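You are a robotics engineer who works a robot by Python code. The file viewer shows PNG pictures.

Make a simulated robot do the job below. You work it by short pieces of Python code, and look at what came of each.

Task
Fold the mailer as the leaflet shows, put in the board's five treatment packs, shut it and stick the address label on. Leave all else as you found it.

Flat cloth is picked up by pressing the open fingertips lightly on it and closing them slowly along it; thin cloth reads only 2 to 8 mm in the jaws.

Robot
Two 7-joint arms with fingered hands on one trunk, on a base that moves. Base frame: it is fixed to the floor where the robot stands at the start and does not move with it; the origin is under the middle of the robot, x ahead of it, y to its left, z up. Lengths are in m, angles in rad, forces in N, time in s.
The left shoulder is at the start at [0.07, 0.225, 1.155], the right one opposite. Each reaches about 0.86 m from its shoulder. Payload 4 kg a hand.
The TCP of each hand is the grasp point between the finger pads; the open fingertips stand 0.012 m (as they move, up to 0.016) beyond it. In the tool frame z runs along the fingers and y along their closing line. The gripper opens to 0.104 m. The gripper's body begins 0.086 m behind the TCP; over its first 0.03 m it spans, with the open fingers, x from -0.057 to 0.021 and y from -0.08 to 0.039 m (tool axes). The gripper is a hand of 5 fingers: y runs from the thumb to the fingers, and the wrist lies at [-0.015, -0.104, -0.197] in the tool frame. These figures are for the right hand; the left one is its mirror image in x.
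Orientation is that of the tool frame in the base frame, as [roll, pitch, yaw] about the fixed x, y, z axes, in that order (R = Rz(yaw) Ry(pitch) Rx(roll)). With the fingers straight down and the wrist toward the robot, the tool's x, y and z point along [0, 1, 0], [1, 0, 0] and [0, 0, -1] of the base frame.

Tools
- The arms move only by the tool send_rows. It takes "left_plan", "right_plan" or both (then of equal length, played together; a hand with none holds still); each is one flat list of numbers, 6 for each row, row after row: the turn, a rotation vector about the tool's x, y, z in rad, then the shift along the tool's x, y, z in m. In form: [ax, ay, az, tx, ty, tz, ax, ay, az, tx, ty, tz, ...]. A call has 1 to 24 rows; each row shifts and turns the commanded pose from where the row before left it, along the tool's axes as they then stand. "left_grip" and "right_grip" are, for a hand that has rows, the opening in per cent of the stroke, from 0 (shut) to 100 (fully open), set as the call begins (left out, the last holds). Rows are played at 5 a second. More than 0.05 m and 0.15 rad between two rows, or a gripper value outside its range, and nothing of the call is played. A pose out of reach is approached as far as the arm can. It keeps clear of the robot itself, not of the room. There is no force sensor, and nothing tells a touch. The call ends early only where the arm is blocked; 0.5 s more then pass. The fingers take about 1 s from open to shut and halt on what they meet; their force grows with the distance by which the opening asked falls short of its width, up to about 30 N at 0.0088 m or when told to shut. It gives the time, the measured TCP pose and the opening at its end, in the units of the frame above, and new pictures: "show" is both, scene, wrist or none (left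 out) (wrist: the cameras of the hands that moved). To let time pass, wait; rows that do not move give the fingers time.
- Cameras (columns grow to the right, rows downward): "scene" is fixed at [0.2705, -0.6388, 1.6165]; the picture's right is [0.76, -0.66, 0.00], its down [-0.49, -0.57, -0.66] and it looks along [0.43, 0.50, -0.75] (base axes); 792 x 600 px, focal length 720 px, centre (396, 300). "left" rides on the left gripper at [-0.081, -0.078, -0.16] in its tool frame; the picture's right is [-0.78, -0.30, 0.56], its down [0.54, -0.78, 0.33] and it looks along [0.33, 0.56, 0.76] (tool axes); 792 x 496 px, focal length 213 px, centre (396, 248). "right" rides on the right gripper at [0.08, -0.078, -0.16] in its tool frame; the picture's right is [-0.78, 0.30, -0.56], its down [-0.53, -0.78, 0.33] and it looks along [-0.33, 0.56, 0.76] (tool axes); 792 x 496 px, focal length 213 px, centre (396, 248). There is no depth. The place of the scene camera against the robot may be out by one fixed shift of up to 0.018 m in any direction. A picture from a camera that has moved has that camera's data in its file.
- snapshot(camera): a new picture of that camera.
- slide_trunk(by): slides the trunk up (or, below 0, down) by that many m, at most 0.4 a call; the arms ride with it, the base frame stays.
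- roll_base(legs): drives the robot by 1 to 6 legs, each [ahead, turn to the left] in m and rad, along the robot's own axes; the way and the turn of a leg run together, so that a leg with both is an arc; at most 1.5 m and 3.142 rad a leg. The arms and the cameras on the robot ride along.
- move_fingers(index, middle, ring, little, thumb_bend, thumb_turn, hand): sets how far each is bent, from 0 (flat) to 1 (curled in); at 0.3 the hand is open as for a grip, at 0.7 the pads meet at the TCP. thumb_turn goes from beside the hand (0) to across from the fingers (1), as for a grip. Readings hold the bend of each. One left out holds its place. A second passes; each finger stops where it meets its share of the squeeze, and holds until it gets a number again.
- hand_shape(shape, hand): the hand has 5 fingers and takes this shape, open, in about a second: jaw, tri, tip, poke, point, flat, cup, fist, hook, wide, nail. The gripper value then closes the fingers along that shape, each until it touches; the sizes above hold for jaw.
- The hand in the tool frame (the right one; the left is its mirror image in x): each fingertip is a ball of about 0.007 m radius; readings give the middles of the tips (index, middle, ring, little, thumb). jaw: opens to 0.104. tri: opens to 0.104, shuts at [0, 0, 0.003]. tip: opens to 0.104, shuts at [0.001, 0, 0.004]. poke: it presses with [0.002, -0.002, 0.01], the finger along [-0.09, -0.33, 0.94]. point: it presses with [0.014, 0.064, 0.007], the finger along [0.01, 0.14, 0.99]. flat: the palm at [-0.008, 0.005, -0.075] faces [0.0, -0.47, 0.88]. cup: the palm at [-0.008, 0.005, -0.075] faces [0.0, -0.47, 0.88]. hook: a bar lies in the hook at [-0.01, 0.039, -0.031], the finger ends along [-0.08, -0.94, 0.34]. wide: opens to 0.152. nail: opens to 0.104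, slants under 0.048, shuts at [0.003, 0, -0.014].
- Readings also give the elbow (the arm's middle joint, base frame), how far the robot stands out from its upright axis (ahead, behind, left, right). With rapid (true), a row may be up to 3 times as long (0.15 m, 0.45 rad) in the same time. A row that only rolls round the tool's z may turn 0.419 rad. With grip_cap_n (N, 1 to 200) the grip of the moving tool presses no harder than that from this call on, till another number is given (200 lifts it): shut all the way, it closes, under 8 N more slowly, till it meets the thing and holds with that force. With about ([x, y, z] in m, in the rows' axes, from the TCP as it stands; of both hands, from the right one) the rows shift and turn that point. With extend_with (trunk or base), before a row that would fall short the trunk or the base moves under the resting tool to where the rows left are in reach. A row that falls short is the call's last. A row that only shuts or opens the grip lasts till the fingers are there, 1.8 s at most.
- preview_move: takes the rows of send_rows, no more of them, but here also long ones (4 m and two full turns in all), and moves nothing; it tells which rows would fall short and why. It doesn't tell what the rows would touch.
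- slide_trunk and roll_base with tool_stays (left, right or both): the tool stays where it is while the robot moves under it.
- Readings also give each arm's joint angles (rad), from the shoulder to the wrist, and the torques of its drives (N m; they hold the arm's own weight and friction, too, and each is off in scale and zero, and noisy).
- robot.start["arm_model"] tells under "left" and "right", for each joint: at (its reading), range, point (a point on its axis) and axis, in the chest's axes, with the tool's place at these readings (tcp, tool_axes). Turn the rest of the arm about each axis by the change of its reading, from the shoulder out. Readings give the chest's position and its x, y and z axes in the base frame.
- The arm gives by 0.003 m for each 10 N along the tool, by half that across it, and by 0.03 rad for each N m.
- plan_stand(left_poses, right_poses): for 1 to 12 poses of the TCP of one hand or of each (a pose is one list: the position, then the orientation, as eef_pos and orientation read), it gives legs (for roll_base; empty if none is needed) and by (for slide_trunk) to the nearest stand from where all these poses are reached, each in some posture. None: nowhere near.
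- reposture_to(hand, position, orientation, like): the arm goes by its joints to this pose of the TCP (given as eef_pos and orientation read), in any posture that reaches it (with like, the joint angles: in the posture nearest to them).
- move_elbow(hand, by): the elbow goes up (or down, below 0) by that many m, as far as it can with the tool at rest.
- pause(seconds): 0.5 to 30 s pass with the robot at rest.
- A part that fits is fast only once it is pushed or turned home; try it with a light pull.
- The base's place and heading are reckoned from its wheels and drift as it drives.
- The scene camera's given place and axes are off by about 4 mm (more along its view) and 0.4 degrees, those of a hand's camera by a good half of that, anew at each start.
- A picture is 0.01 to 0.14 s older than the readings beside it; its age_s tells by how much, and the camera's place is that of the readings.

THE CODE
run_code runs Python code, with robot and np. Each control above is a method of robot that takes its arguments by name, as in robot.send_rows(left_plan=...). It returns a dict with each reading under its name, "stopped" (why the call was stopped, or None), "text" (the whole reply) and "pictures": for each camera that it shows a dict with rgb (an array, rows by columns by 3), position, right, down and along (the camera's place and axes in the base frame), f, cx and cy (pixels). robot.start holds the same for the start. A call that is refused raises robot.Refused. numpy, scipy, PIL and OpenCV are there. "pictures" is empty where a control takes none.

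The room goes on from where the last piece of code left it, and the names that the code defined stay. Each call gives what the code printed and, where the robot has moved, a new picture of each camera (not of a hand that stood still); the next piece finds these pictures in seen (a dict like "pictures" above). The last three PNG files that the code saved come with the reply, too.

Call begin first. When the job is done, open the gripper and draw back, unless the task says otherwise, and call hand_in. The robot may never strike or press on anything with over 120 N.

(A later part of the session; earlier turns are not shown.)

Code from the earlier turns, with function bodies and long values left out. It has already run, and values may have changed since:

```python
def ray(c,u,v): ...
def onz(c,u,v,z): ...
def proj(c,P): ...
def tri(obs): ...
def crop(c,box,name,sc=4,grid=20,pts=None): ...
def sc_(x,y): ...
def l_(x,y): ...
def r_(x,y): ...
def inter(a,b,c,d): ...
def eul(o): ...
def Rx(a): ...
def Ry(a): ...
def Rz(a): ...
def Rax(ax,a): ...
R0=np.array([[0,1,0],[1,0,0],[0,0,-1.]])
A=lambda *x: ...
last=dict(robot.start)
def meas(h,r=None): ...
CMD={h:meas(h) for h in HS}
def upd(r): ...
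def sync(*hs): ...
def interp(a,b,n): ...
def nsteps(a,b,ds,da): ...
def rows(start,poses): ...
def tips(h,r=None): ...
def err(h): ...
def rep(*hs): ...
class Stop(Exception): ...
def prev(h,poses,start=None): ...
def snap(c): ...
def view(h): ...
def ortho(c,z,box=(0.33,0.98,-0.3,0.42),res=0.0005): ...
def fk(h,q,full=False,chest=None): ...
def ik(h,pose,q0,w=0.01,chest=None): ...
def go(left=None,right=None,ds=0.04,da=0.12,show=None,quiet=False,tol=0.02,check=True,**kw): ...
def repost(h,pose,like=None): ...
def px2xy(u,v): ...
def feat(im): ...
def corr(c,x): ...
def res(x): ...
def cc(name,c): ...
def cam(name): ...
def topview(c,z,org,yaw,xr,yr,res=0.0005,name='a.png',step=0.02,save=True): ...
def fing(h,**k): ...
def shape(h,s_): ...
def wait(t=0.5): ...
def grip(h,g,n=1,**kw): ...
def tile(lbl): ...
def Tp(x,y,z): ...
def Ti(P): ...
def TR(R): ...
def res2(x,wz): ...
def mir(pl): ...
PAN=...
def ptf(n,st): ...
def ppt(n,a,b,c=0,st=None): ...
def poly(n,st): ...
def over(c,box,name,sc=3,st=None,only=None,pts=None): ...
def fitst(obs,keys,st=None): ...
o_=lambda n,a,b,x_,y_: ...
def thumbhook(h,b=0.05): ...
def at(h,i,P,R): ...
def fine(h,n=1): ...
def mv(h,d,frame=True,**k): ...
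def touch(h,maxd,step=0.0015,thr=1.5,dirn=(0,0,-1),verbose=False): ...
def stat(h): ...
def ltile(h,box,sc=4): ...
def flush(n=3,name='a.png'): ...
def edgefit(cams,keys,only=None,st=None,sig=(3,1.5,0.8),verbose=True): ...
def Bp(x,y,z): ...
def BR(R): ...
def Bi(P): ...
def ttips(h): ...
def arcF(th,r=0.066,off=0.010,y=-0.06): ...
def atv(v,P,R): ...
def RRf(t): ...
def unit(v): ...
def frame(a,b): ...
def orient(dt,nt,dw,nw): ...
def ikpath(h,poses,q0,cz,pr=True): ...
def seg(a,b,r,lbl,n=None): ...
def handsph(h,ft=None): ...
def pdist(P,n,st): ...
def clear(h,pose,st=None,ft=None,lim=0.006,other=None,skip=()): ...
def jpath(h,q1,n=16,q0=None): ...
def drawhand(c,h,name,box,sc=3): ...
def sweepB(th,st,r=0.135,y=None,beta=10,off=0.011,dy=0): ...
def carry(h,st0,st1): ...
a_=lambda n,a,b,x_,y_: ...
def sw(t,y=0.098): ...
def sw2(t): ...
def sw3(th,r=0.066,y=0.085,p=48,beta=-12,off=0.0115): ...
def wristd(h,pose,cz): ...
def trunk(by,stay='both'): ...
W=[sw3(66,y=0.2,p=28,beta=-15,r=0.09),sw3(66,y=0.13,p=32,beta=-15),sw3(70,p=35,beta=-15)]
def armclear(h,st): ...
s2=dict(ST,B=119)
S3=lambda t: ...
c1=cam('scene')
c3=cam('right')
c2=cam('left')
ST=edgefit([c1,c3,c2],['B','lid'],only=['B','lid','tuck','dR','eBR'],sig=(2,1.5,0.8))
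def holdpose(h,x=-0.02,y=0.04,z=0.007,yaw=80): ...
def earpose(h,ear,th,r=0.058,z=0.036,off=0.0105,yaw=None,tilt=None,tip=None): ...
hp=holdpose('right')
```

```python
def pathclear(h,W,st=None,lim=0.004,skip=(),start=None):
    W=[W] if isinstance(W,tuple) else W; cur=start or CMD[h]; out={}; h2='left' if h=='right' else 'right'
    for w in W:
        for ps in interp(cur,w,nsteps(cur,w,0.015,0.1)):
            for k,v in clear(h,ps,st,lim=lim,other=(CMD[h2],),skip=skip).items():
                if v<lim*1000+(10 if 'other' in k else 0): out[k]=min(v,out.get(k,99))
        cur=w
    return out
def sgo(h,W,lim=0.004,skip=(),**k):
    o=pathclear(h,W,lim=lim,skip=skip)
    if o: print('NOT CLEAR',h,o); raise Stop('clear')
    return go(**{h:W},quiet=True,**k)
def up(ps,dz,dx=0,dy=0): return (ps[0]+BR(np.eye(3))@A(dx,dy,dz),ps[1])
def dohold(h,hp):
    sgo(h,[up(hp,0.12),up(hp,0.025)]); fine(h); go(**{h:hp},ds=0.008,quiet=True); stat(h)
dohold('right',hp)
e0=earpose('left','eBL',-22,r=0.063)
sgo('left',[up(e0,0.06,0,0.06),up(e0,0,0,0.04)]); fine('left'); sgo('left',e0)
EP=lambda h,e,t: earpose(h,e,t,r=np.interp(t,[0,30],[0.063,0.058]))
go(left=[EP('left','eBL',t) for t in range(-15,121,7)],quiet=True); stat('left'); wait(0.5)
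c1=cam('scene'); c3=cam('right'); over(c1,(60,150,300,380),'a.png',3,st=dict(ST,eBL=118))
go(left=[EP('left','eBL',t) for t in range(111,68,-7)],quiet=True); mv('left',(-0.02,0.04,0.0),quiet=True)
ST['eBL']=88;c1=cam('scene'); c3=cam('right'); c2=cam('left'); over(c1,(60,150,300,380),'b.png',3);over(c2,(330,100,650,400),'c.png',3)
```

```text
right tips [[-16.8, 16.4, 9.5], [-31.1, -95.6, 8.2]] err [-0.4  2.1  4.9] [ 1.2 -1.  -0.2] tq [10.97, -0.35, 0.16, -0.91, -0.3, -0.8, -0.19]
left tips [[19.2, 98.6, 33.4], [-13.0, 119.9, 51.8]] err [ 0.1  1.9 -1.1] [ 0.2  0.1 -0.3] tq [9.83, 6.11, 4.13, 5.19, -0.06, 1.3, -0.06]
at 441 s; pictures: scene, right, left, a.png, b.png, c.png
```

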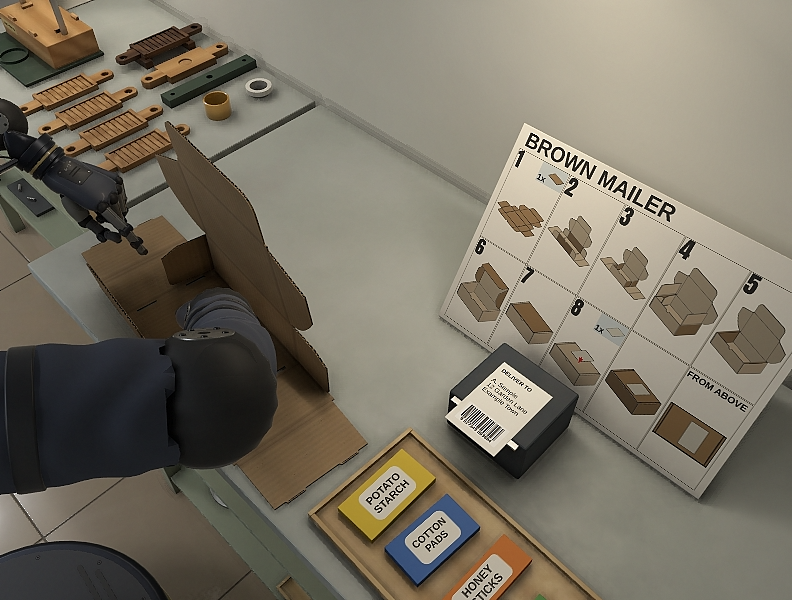

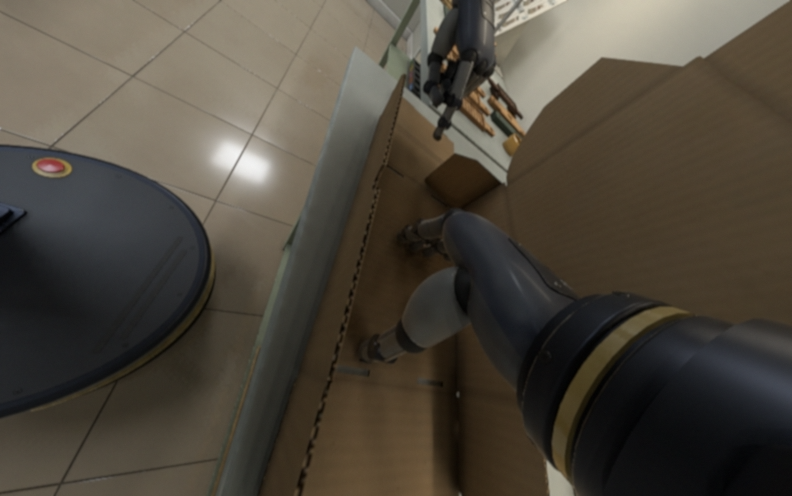

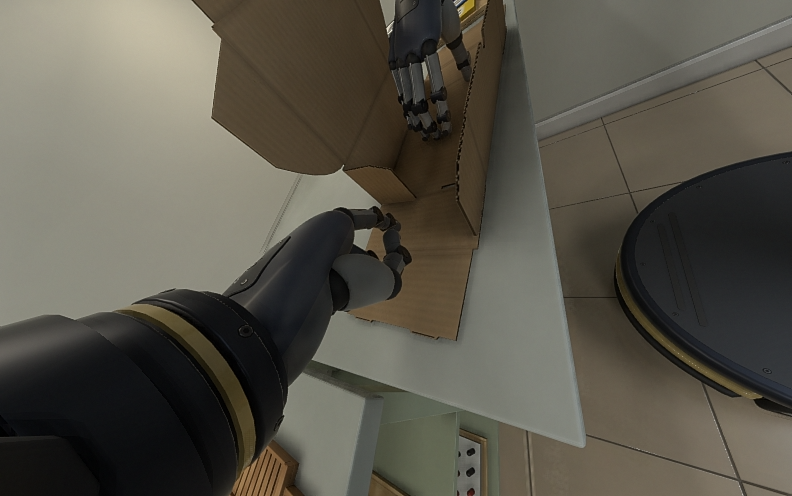

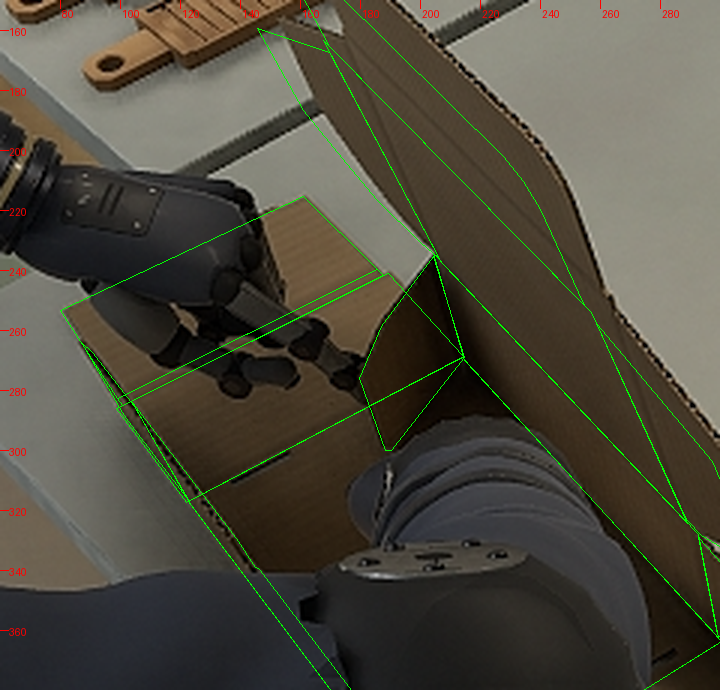

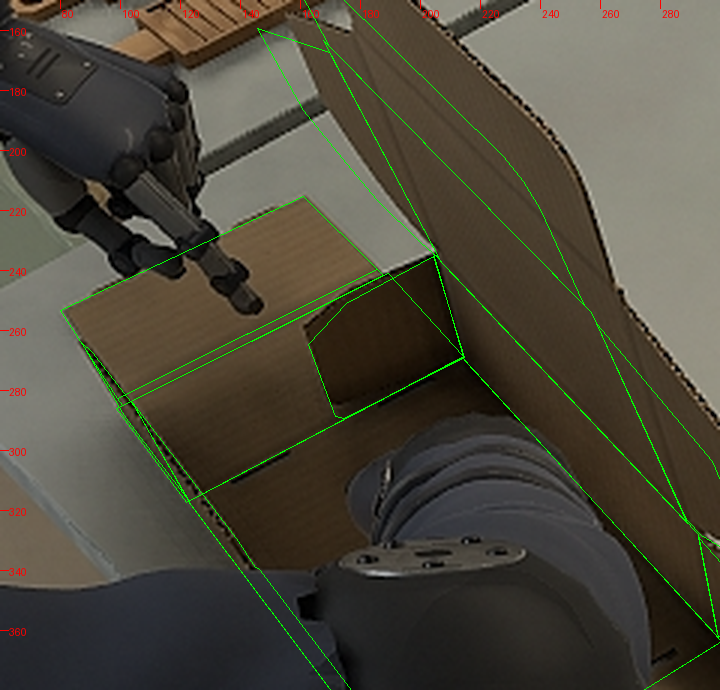

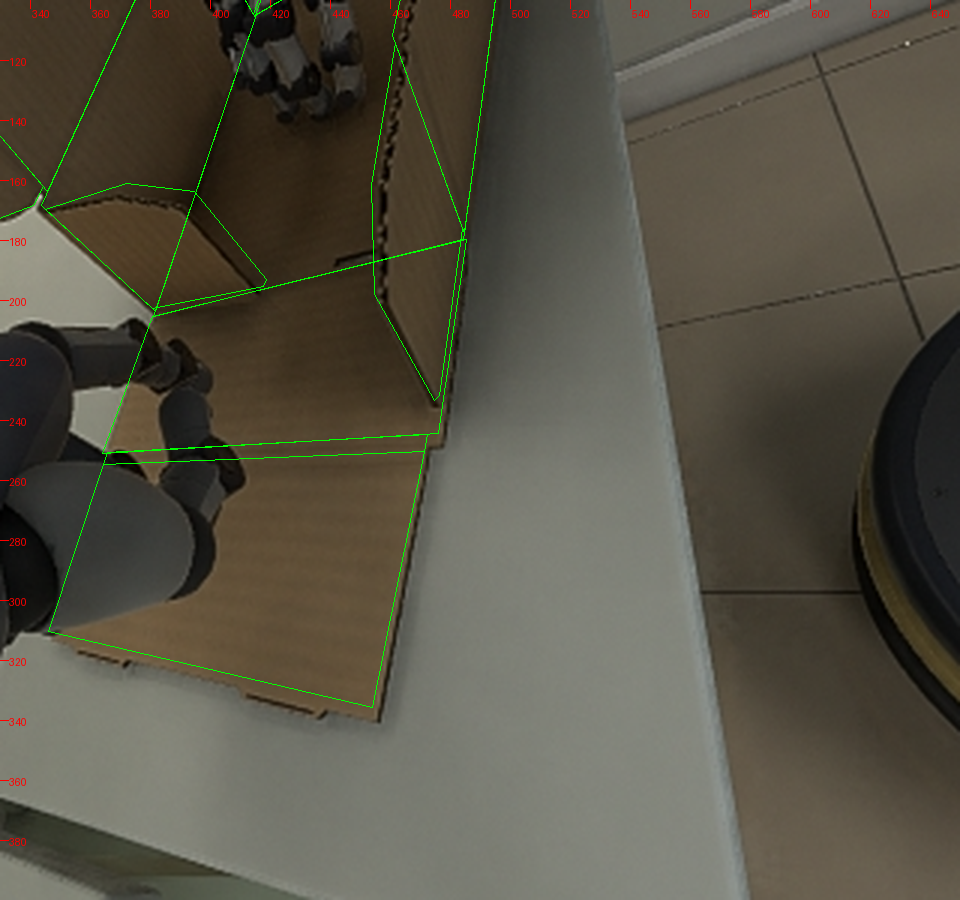

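```python
ST=edgefit([c1,c3],['B','lid'],only=['B','lid','tuck','dR','eBR'],sig=(4,2,0.8))
ST=edgefit([c1,c2,c3],['eBL'],only=['eBL'],sig=(2,0.8))
go(left=[EP('left','eBL',t) for t in list(range(70,127,7))+[127]],quiet=True); wait(0.5)
go(left=[EP('left','eBL',t) for t in range(118,68,-7)],quiet=True); mv('left',(-0.02,0.05,0.0),quiet=True)
ST['eBL']=89; ST=edgefit([cam('scene'),cam('left'),cam('right')],['eBL'],only=['eBL'],sig=(2,0.8))
for t in (-20,0,40,90,127):
    ps=EP('left','eFL',t); print(t,clear('left',ps,dict(ST,eFL=max(t,0)),lim=0.008,other=(hp,)),round(wristd('left',ps,1.278),3))
e0=EP('left','eFL',-20)
sgo('left',[up(CMD['left'],0.07),up(e0,0.07),e0]); fine('left')
go(left=[EP('left','eFL',t) for t in list(range(-13,127,7))+[126]],quiet=True); stat('left'); wait(0.5)
go(left=[EP('left','eFL',t) for t in range(118,68,-7)],quiet=True); mv('left',(0.0,0.04,0.0),quiet=True)
ST['eFL']=89;c1=cam('scene'); c3=cam('right'); c2=cam('left')
ST=edgefit([c1,c2,c3],['eFL','F'],only=['eFL','F'],sig=(2,0.8))
over(c1,(60,150,300,380),'b.png',3);over(c2,(330,100,650,400),'c.png',3)
```

```text
{'B': 88.9, 'lid': 22.0}
{'eBL': 51.6}
{'eBL': 80.2}
-20 {} 0.324
0 {'index/eFL': 3, 'index_tip/eFL': 1} 0.333
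40 {'index/eFL': 3, 'index_tip/eFL': 1} 0.382
90 {'index/eFL': 3, 'index_tip/eFL': 1} 0.453
127 {'index/eFL': 3, 'index_tip/eFL': 1} 0.485
left tips [[-23.4, 91.9, 38.9], [-37.9, 127.8, 57.5]] err [ 2.4  3.5 -0.7] [0.1 0.4 0.2] tq [15.44, 0.18, 4.06, 0.18, 0.01, 1.15, 0.01]
{'eFL': 95.2, 'F': 80.7}
at 464 s; pictures: scene, left, b.png, c.png
```

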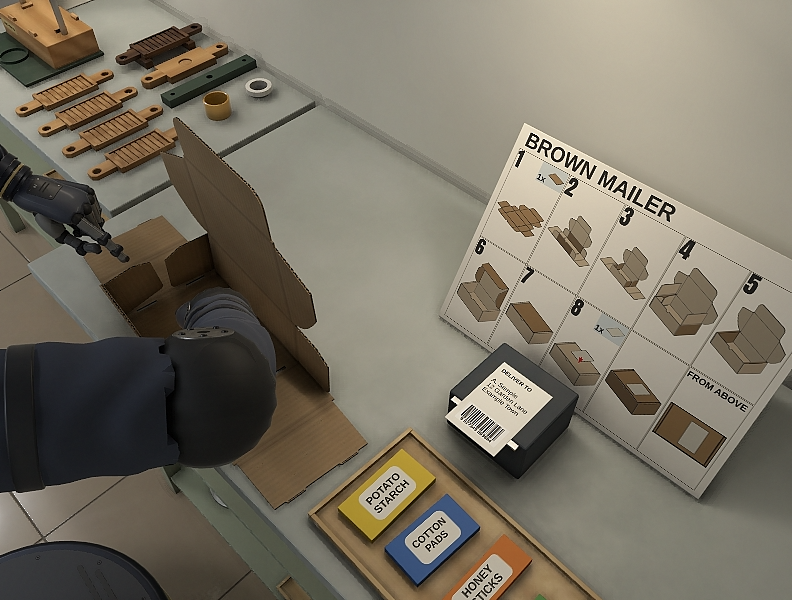

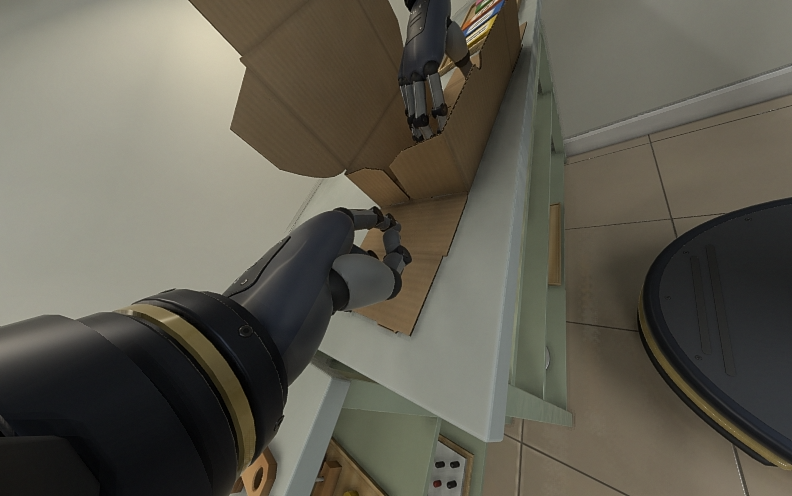

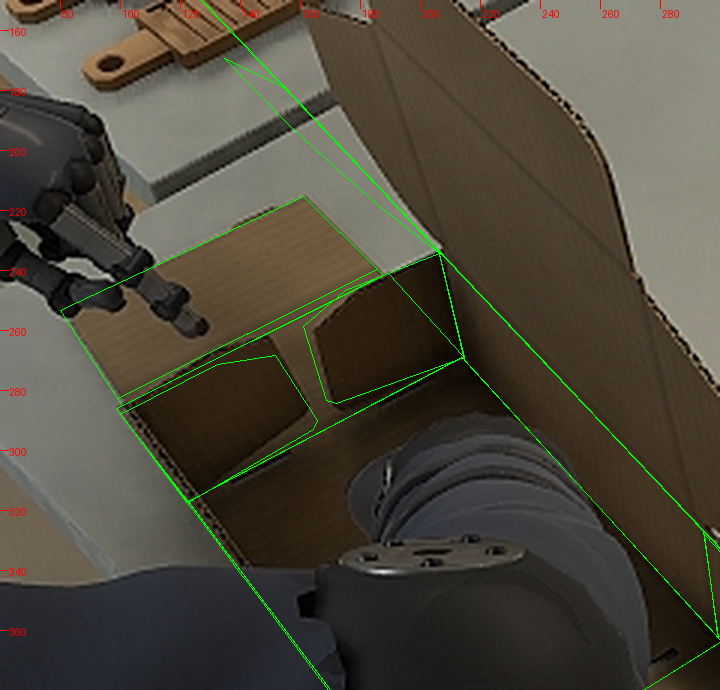

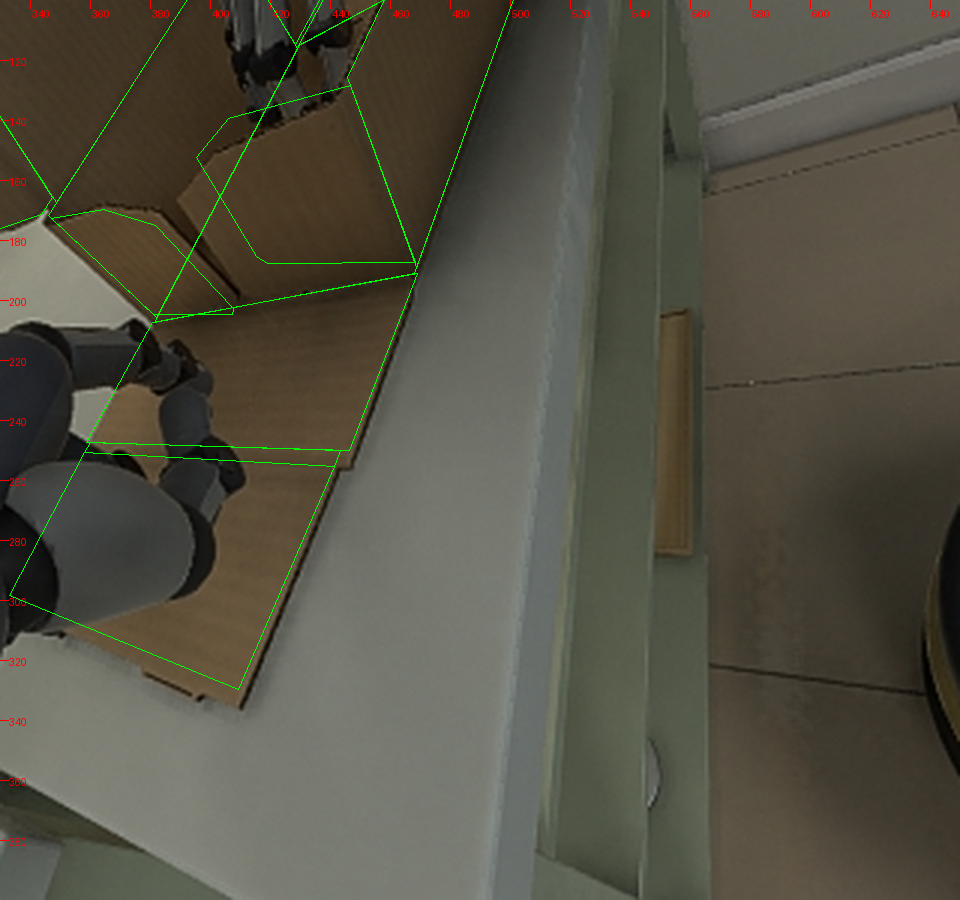

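```python
def O(c,org,sc): return lambda n,a,b,x_,y_:(c,n,a,b,org[0]+x_/sc,org[1]+y_/sc)
a_=O(c1,(60,150),3);b_=O(c2,(330,100),3)
ST.update(lid=3,B=89,eBL=88,eFL=88,F=84)
ST=fitst([a_('eFL',-136,187,269,338),a_('eFL',-83,187,311,410),a_('eBL',136,187,311,330),a_('eBL',83,187,331,404),b_('eFL',-136,187,178,200),b_('eFL',-149,163,210,156),b_('eFL',-152,115,347,80),b_('eBL',136,187,160,208),b_('eBL',83,187,240,295),a_('B',154,115,439,250)],['F','B','eFL','eBL'])
```

```text
{'F': 83.7, 'B': 87.7, 'eFL': 82.0, 'eBL': 85.8} res [-0.7 -0.  -2.2 -1.3 -0.2  0.6  0.2  1.1  0.3 -0.8  0.6 -2.2 -3.   3.  -0.3  0.7 -0.7 -0.2  0.9 -0.2]
at 464 s; pictures: none, as the robot has not moved
```

```python
def earpush(h,e,t0,t1):
    go(**{h:[EP(h,e,t) for t in list(range(t0,t1,7))+[t1]]},quiet=True); wait(0.5)
    go(**{h:[EP(h,e,t) for t in range(t1-8,68,-7)]},quiet=True)
earpush('left','eFL',70,134); mv('left',(0.0,0.03,0.0),quiet=True)
go(left=up(EP('left','eBL',70),0,-0.005,0.025),quiet=True)
print(clear('left',EP('left','eBL',131),dict(ST,eBL=131,eFL=89),lim=0.005))
ST['eFL']=89
def EP(h,e,t,**k): return earpose(h,e,t,r=np.interp(t,[0,30],[0.063,0.058]),**k)
for yw in (50,60,70): print(yw,clear('left',EP('left','eBL',131,yaw=yw),dict(ST,eBL=131,eFL=89),lim=0.005))
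```

```text
{'thumbmc/eFL': 4, 'thumb/eFL': -7, 'index/eBL': 4, 'index_tip/eBL': 1}
50 {'thumb/eFL': -4, 'thumb_tip/eFL': 5, 'index/eBL': 4, 'index_tip/eBL': 1}
60 {'thumb/eFL': 3, 'index/eBL': 4, 'index_tip/eBL': 1}
70 {'index/eBL': 4, 'index_tip/eBL': 1, 'palm/dL': 1, 'little/dL': 4}
at 474 s; pictures: scene, left
```

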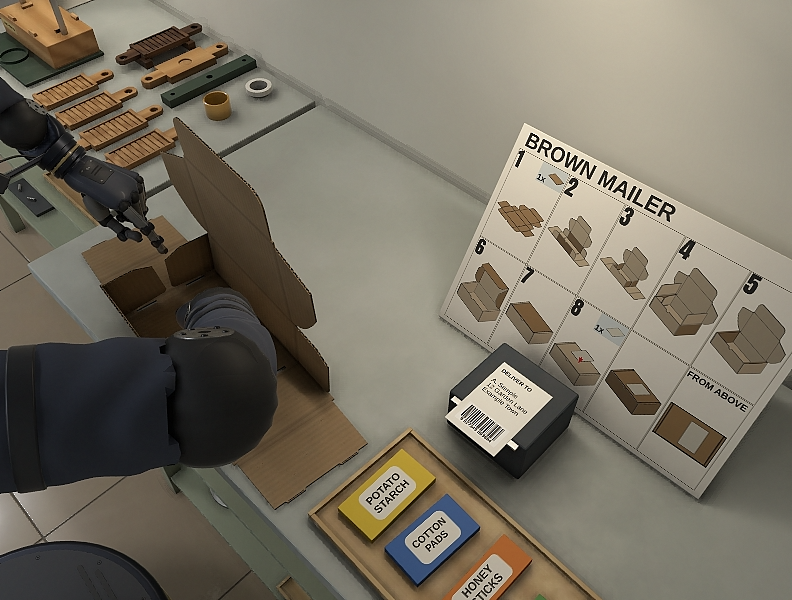

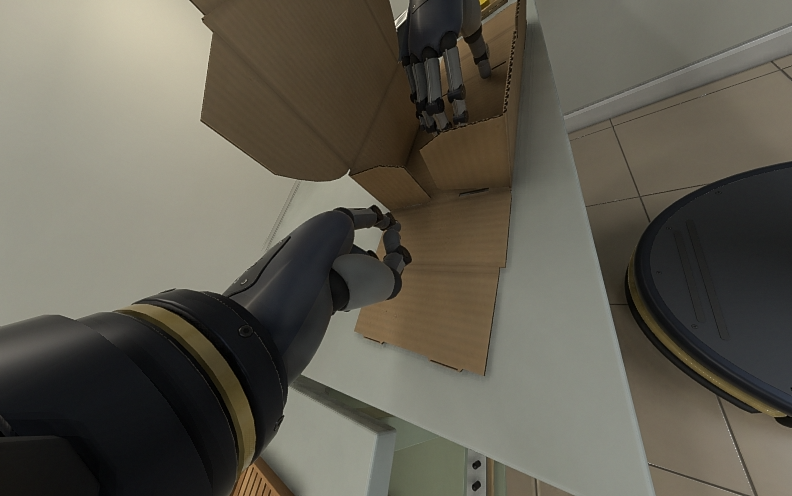

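```python
mv('left',(-0.02,0.04,0.1),quiet=True); shape('left','jaw')
mv('right',(-0.005,0,0.11),quiet=True); go(right=(Bp(-0.08,-0.25,0.13),BR(Rz(60)@R0)),quiet=True); shape('right','point')
c1=cam('scene');c2=cam('left');c3=cam('right')
ST.update(lid=8,B=89)
ST=edgefit([c1,c3],['x','y','yaw'],only=['base','SR','IR','SL','IL'],sig=(2,1))
ST=edgefit([c1,c2,c3],['B','lid'],only=['B','lid','tuck','dR','eBR'],sig=(1.5,0.8))
hp=holdpose('left',x=-0.025,y=0.03,yaw=78); print(clear('left',hp,lim=0.012,skip=('base',)))
dohold('left',hp)
for t in (-20,0,40,90,130):
    ps=EP('right','eBR',t); print(t,clear('right',ps,dict(ST,eBR=max(t,0)),lim=0.008,other=(hp,)),round(wristd('right',ps,1.278),3))
over(cam('scene'),(60,100,400,520),'a.png',2)
```

```text
{'x': -0.0485, 'y': -0.0312, 'yaw': -6.1}
{'B': 86.8, 'lid': 6.1}
{'index/table': 8, 'index_tip/table': 0, 'middle/table': 6, 'middle_tip/table': -1, 'ring/table': 12, 'ring_tip/table': 3, 'thumb/table': 8, 'thumb_tip/table': 1}
left tips [[-18.9, -31.5, 10.5], [-37.1, 85.9, 9.6]] err [-0.  -2.9  5.7] [-1.  -0.3 -0. ] tq [12.82, 0.09, 1.68, 0.51, -0.44, 0.12, -0.07]
-20 {} 0.566
0 {'index/eBR': -2, 'index_tip/eBR': 1} 0.548
40 {'index/eBR': 1, 'index_tip/eBR': 1} 0.502
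90 {'index/eBR': 3, 'index_tip/eBR': 1} 0.436
130 {'index/eBR': 4, 'index_tip/eBR': 1} 0.422
at 491 s; pictures: scene, right, left, a.png
```

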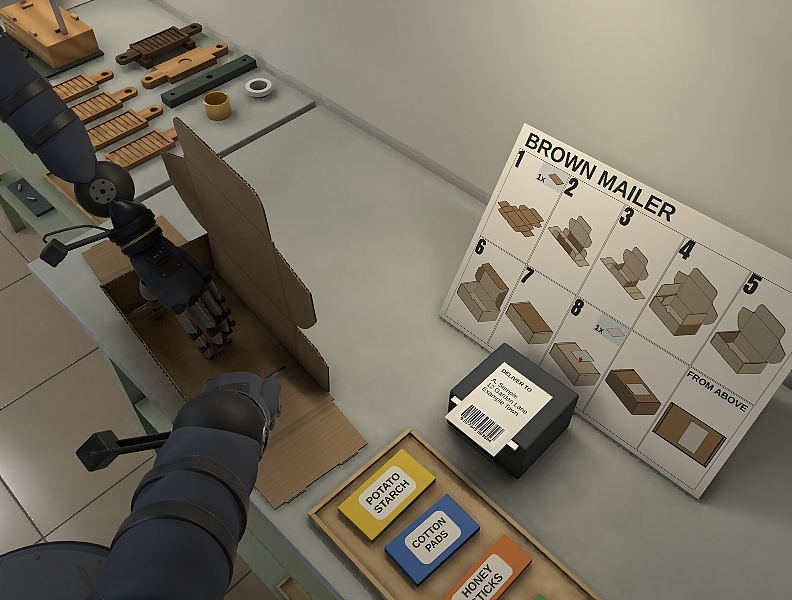

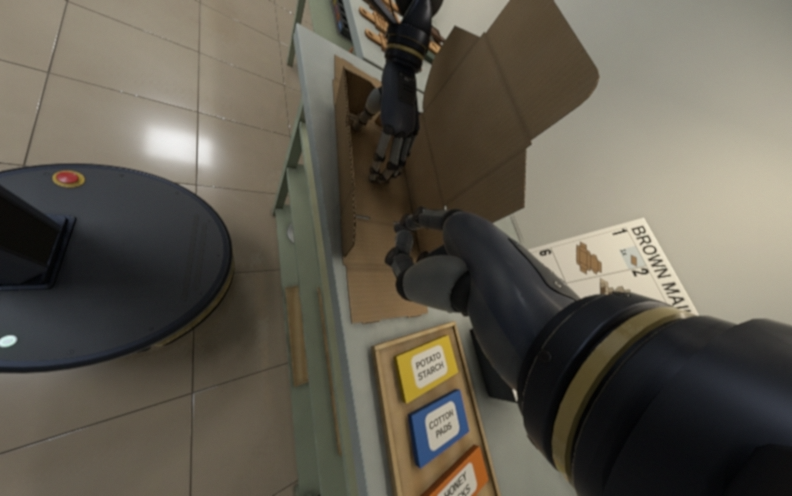

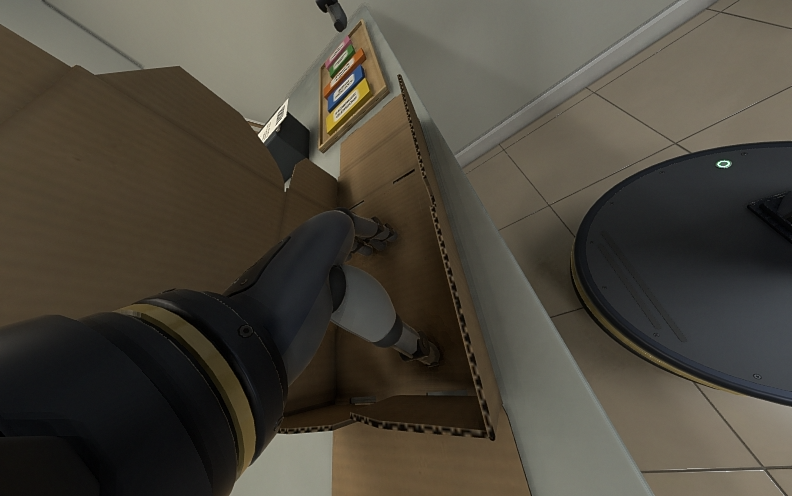

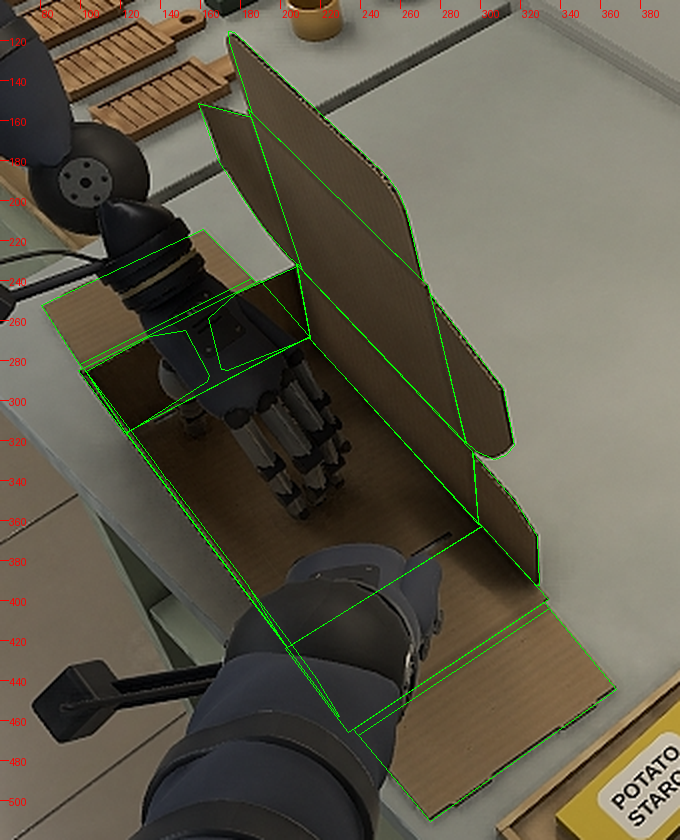

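```python
e0=EP('right','eBR',-18)
sgo('right',[up(e0,0.07,0,-0.06),up(e0,0,0,-0.04)]); fine('right'); sgo('right',e0)
earpush('right','eBR',-12,130); mv('right',(-0.02,-0.05,0.0),quiet=True); ST['eBR']=89
c2=cam('left'); over(c2,(250,50,480,260),'a.png',3)
e0=EP('right','eFR',-20)
sgo('right',[up(CMD['right'],0.07),up(e0,0.07),e0]); fine('right')
earpush('right','eFR',-13,133); mv('right',(0.0,-0.05,0.0),quiet=True); ST['eFR']=89
c1=cam('scene'); c3=cam('right'); c2=cam('left')
over(c2,(250,50,480,260),'b.png',4);over(c3,(250,50,500,300),'c.png',3)
```

```text
at 523 s; pictures: scene, right, a.png, b.png, c.png
```

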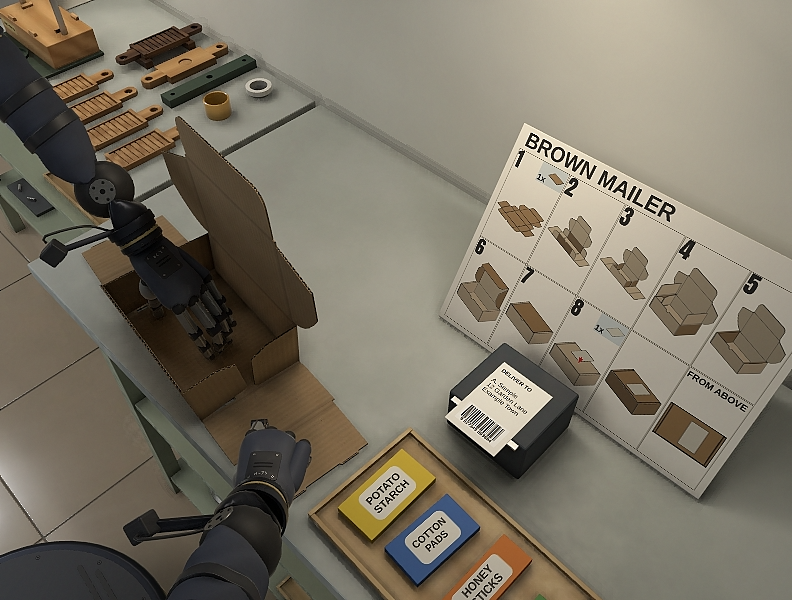

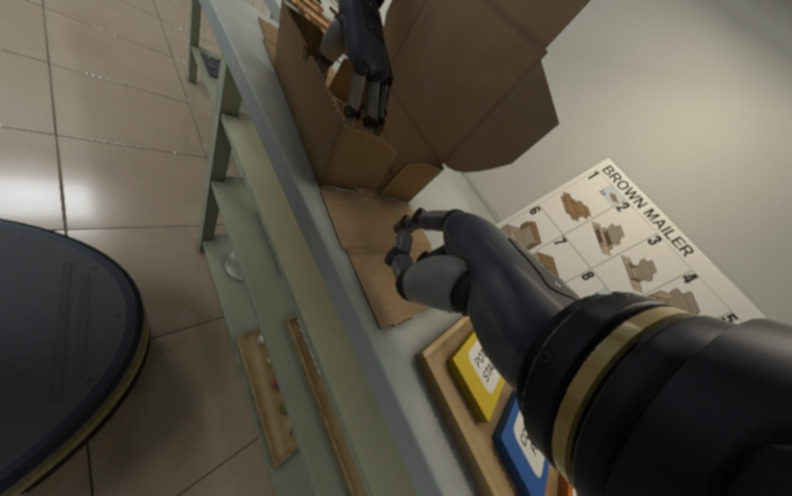

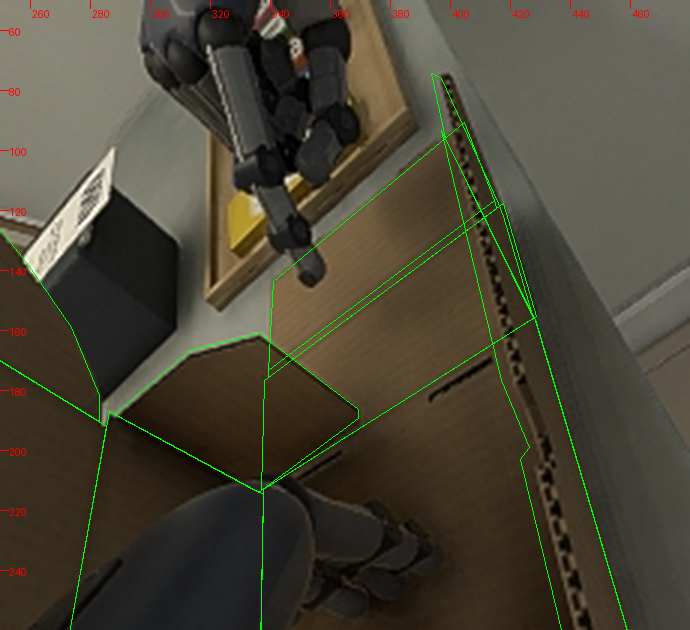

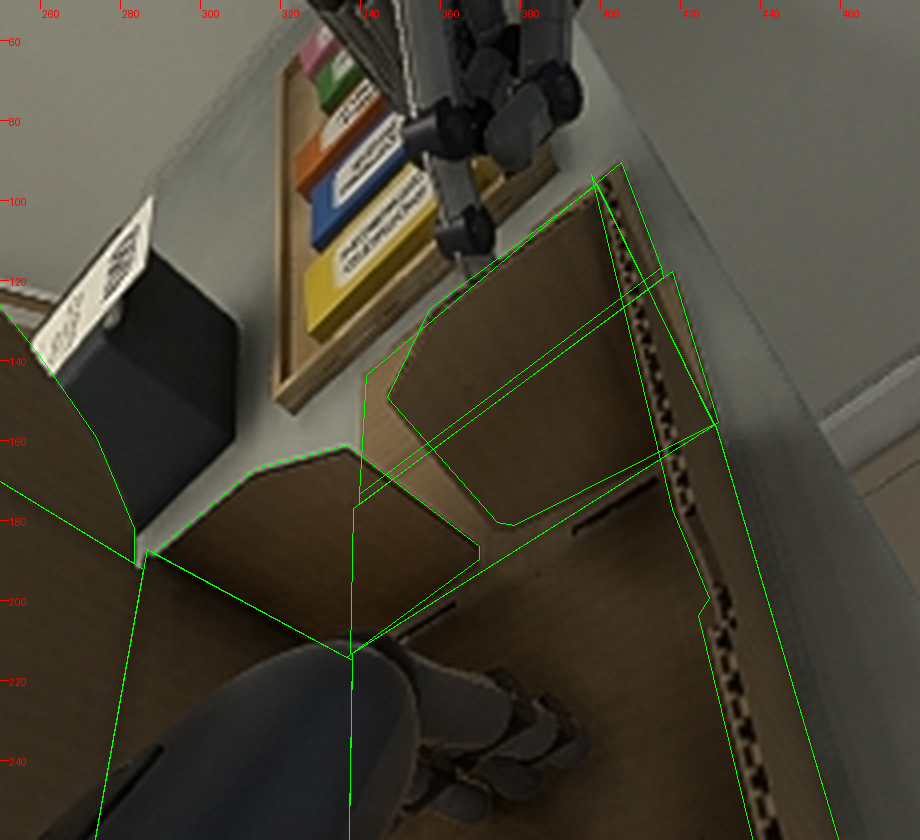

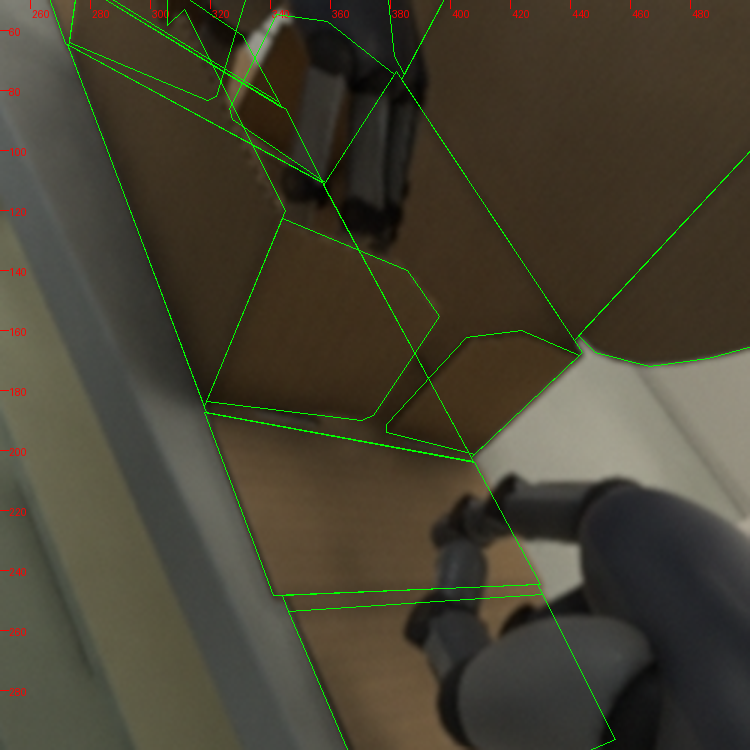

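```python
ST['F']=82
mv('right',(0,-0.04,0.09),quiet=True)
mv('left',(0,0,0.012),quiet=True)
Rq=TR(Rz(-90)@R0); p0=Bp(-0.04,0.0,0.019)
print(pathclear('left',[(p0,Rq)],skip=('base',)))
go(left=(p0,Rq),quiet=True,ds=0.015); print(ttips('left').tolist())
q0=Ti(p0); print(q0)
go(left=(Tp(-0.108-0.0765+0.012,q0[1],q0[2]),Rq),ds=0.006,quiet=True); stat('left')
mv('left',(0.03,0,0),quiet=True,ds=0.01)
c1=cam('scene');c2=cam('left');c3=cam('right')
ST.update(x=-0.103,yaw=-1); ST=edgefit([c1,c3],['x','y','yaw'],only=['SR','IR','SL','IL','lid','tuck','dR'],sig=(4,2,1))
over(c1,(0,100,400,560),'a.png',2)
```

```text
{}
[[-39.2, -60.2, 15.4], [-21.9, -58.4, 14.0], [-4.6, -57.8, 18.5], [9.9, -52.5, 37.5], [-45.5, 57.0, 18.8]]
[-0.0882 -0.0269  0.019 ]
left tips [[-121.7, -67.2, 15.3], [-128.8, 51.0, 16.3]] err [ 2.2  0.4 -0.4] [0.1 0.2 0.1] tq [15.94, 0.12, 4.51, 0.48, -0.39, 0.18, -0.01]
{'x': -0.101, 'y': -0.0277, 'yaw': -1.9}
at 533 s; pictures: scene, right, left, a.png
```

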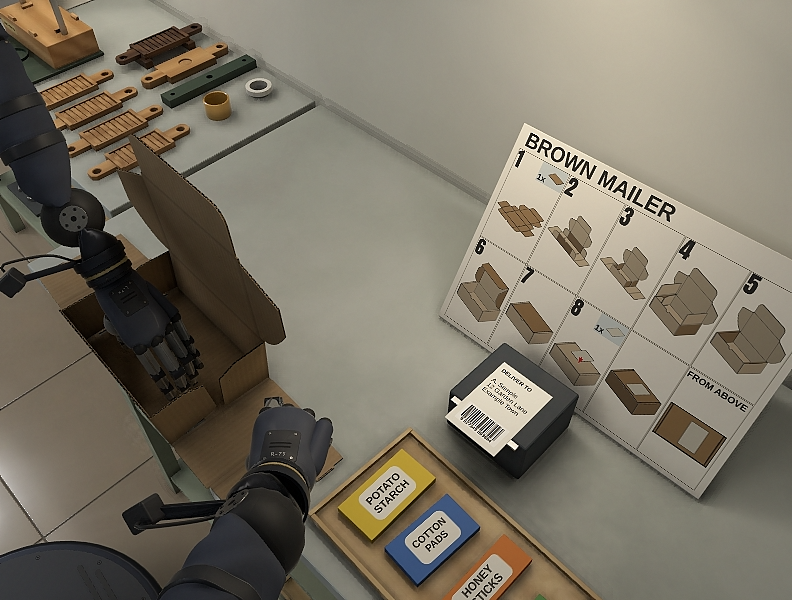

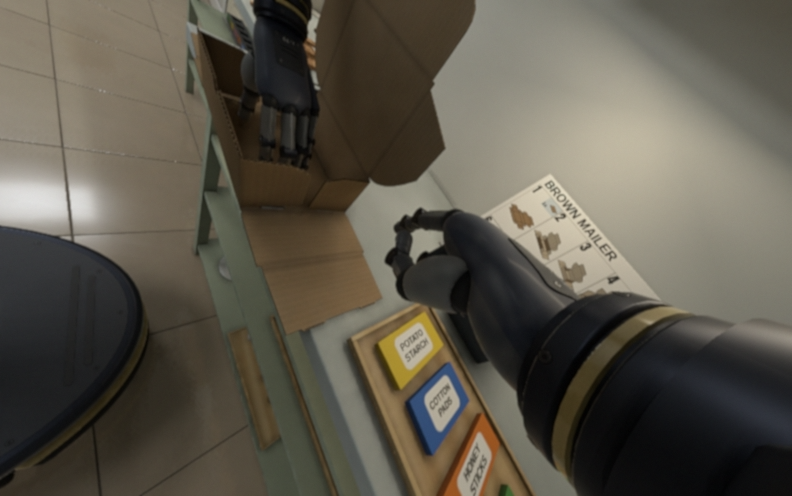

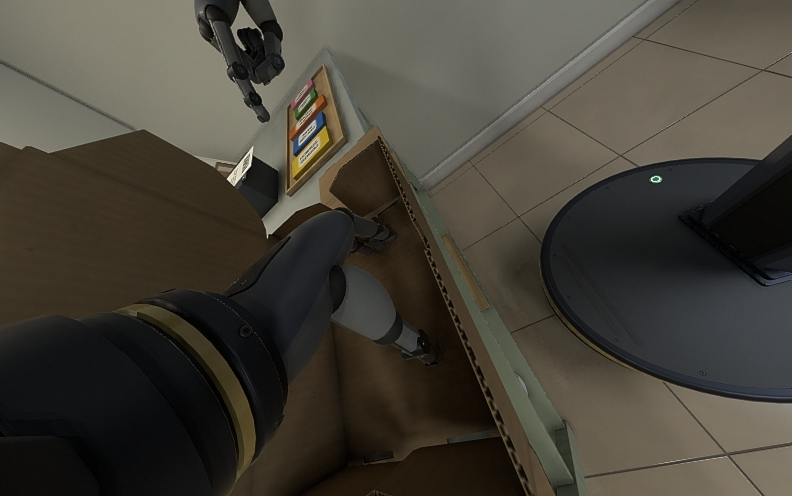

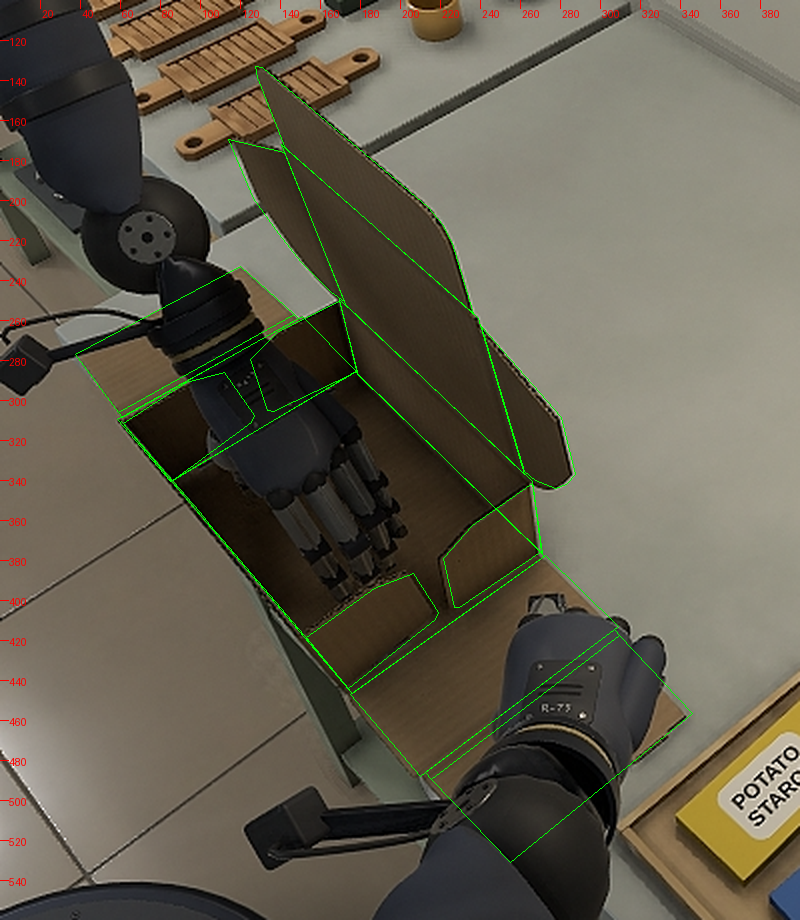

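```python
ST.update(F=81)
hp=holdpose('left',x=-0.022,y=0.025,yaw=82)
sgo('left',up(hp,0.02),skip=('base',),lim=0.002); fine('left'); go(left=hp,ds=0.008,quiet=True); stat('left')
def sidepose(h,th,r=0.066,x=-0.066,off=0.0105,yaw=0,tilt=55):
    sg=1 if h=='left' else -1; n='S'+h[0].upper()
    P=ppt(n,x*1000,sg*(118+r*1000),-off*1000,st=dict(ST,**{n:th}))
    return atv(np.array(last[h+'_fingertips'][0]),P,BR(Rz(-sg*yaw)@Ry(-tilt)@R0))
def SP(h,t): return sidepose(h,t,x=np.interp(t,[10,30],[-0.066,-0.055]),tilt=np.interp(t,[10,60],[55,40]),yaw=np.interp(t,[10,70],[0,25]))
for t in (-8,0,20,50,70,90):
    ps=SP('right',t); print(t,clear('right',ps,dict(ST,SR=max(t,0)),lim=0.006,other=(hp,)))
e0=SP('right',-8)
W=[up(e0,0.12,-0.04),up(e0,0,-0.04),e0]
print(pathclear('right',W)); print(prev('right',W+[SP('right',t) for t in (20,50,90)]))
```

```text
left tips [[-20.6, -34.5, 10.0], [-31.1, 83.5, 8.0]] err [-0.3 -0.6  4.9] [-1.2 -0.8 -0. ] tq [10.98, 0.5, 0.04, -0.34, -0.31, 0.06, -0.12]
-8 {'index/SR': 2, 'index_tip/table': 6}
0 {'index/SR': -4, 'index_tip/SR': 1, 'index/TR': 5, 'index_tip/table': 6}
20 {'index/SR': -7, 'index_tip/SR': 1, 'index/TR': 0}
50 {'index/SR': -3, 'index_tip/SR': 1, 'index/TR': -5, 'index/IR': -5}
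70 {'index/SR': 1, 'index_tip/SR': 1, 'index/TR': 2, 'index/IR': 3}
90 {'index/eFR': 6, 'index_tip/eFR': 3, 'index/SR': 3, 'index_tip/SR': 1, 'index/TR': 5}
{'index/SR': 2}
every row is in reach
right fingertips at the last pose, as now bent (base frame): [[0.397, -0.122, 0.863], [0.328, -0.185, 0.862], [0.33, -0.201, 0.865], [0.333, -0.213, 0.868], [0.358, -0.138, 0.864]]
at 536 s; pictures: scene, left
```

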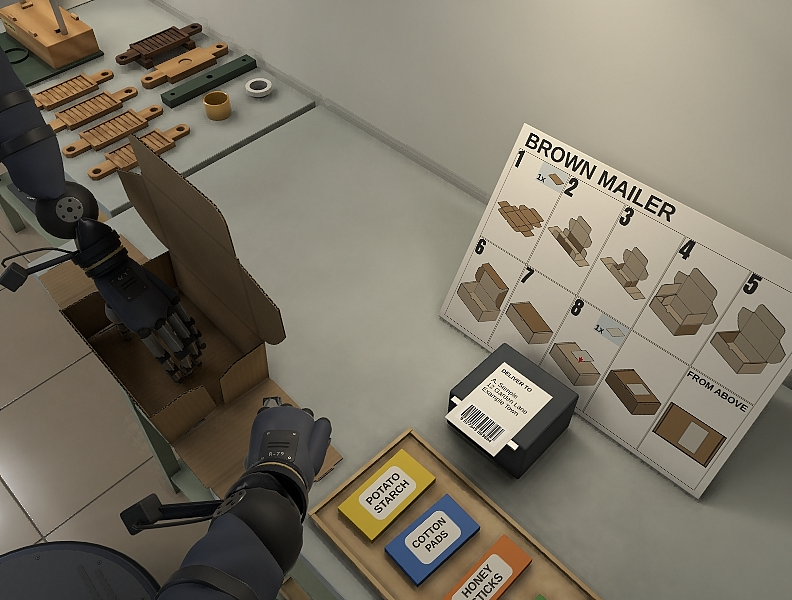

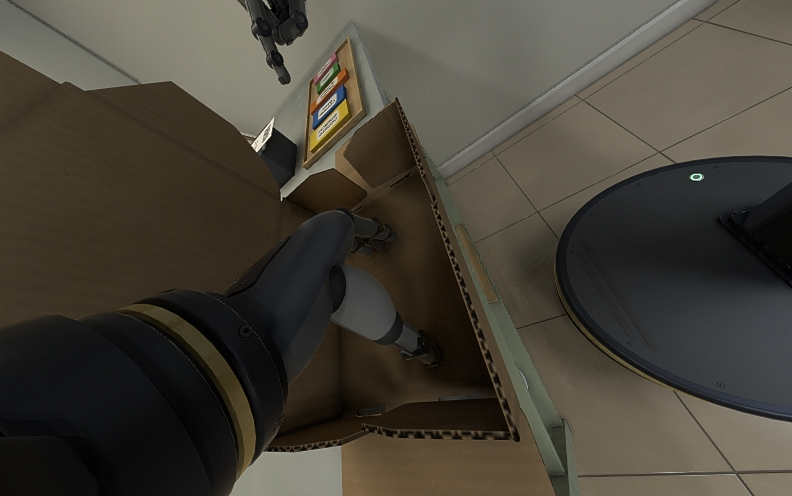

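```python
def SP(h,t): return sidepose(h,t,x=np.interp(t,[20,60],[-0.067,-0.055]),tilt=np.interp(t,[30,80],[62,42]),yaw=np.interp(t,[20,80],[0,25]))
e0=SP('right',-10)
sgo('right',[up(e0,0.12,-0.04),up(e0,0,-0.04)]); fine('right'); go(right=e0,quiet=True,ds=0.01); stat('right')
go(right=[SP('right',t) for t in range(-5,46,5)],quiet=True); stat('right'); stat('left')
c1=cam('scene'); over(c1,(100,250,400,560),'a.png',2.5,st=dict(ST,SR=45))
go(right=[SP('right',t) for t in list(range(50,91,5))+[92]],quiet=True); stat('right'); stat('left')
c1=cam('scene'); over(c1,(100,250,400,560),'b.png',2.5,st=dict(ST,SR=90))
c2=cam('left'); over(c2,(200,0,500,260),'c.png',3,st=dict(ST,SR=90))
```

```text
right tips [[-66.1, -179.9, -18.6], [-105.4, -176.5, -33.9]] err [1.1 1.3 3.1] [ 0.2 -0.   0.1] tq [3.16, 3.72, -0.06, 2.55, -0.67, 0.69, -0.1]
right tips [[-59.7, -171.2, 41.0], [-100.5, -175.1, 29.9]] err [-0.3  1.1  1.7] [0.2 0.1 0. ] tq [4.48, 5.61, 0.59, 3.41, -1.19, 0.6, -0.04]
left tips [[-19.2, -34.2, 11.9], [-29.7, 81.1, 11.0]] err [ 1.2 -0.3  6.6] [-1.4 -0.9 -0.1] tq [11.43, -0.76, 0.57, -0.03, -0.19, -0.04, 0.06]
right tips [[-54.3, -126.5, 69.1], [-94.1, -141.1, 68.1]] err [ 0.7 -0.2  2.7] [ 0.1 -0.1 -0.1] tq [4.26, 6.27, 1.27, 4.27, -1.02, 0.31, -0.04]
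left tips [[-20.0, -34.3, 9.4], [-28.6, 80.6, 7.9]] err [ 0.4 -0.4  4.4] [-1.1 -0.7 -0.1] tq [10.18, 0.43, 0.22, -0.6, -0.34, 0.04, -0.15]
at 550 s; pictures: scene, right, left, a.png, b.png, c.png
```

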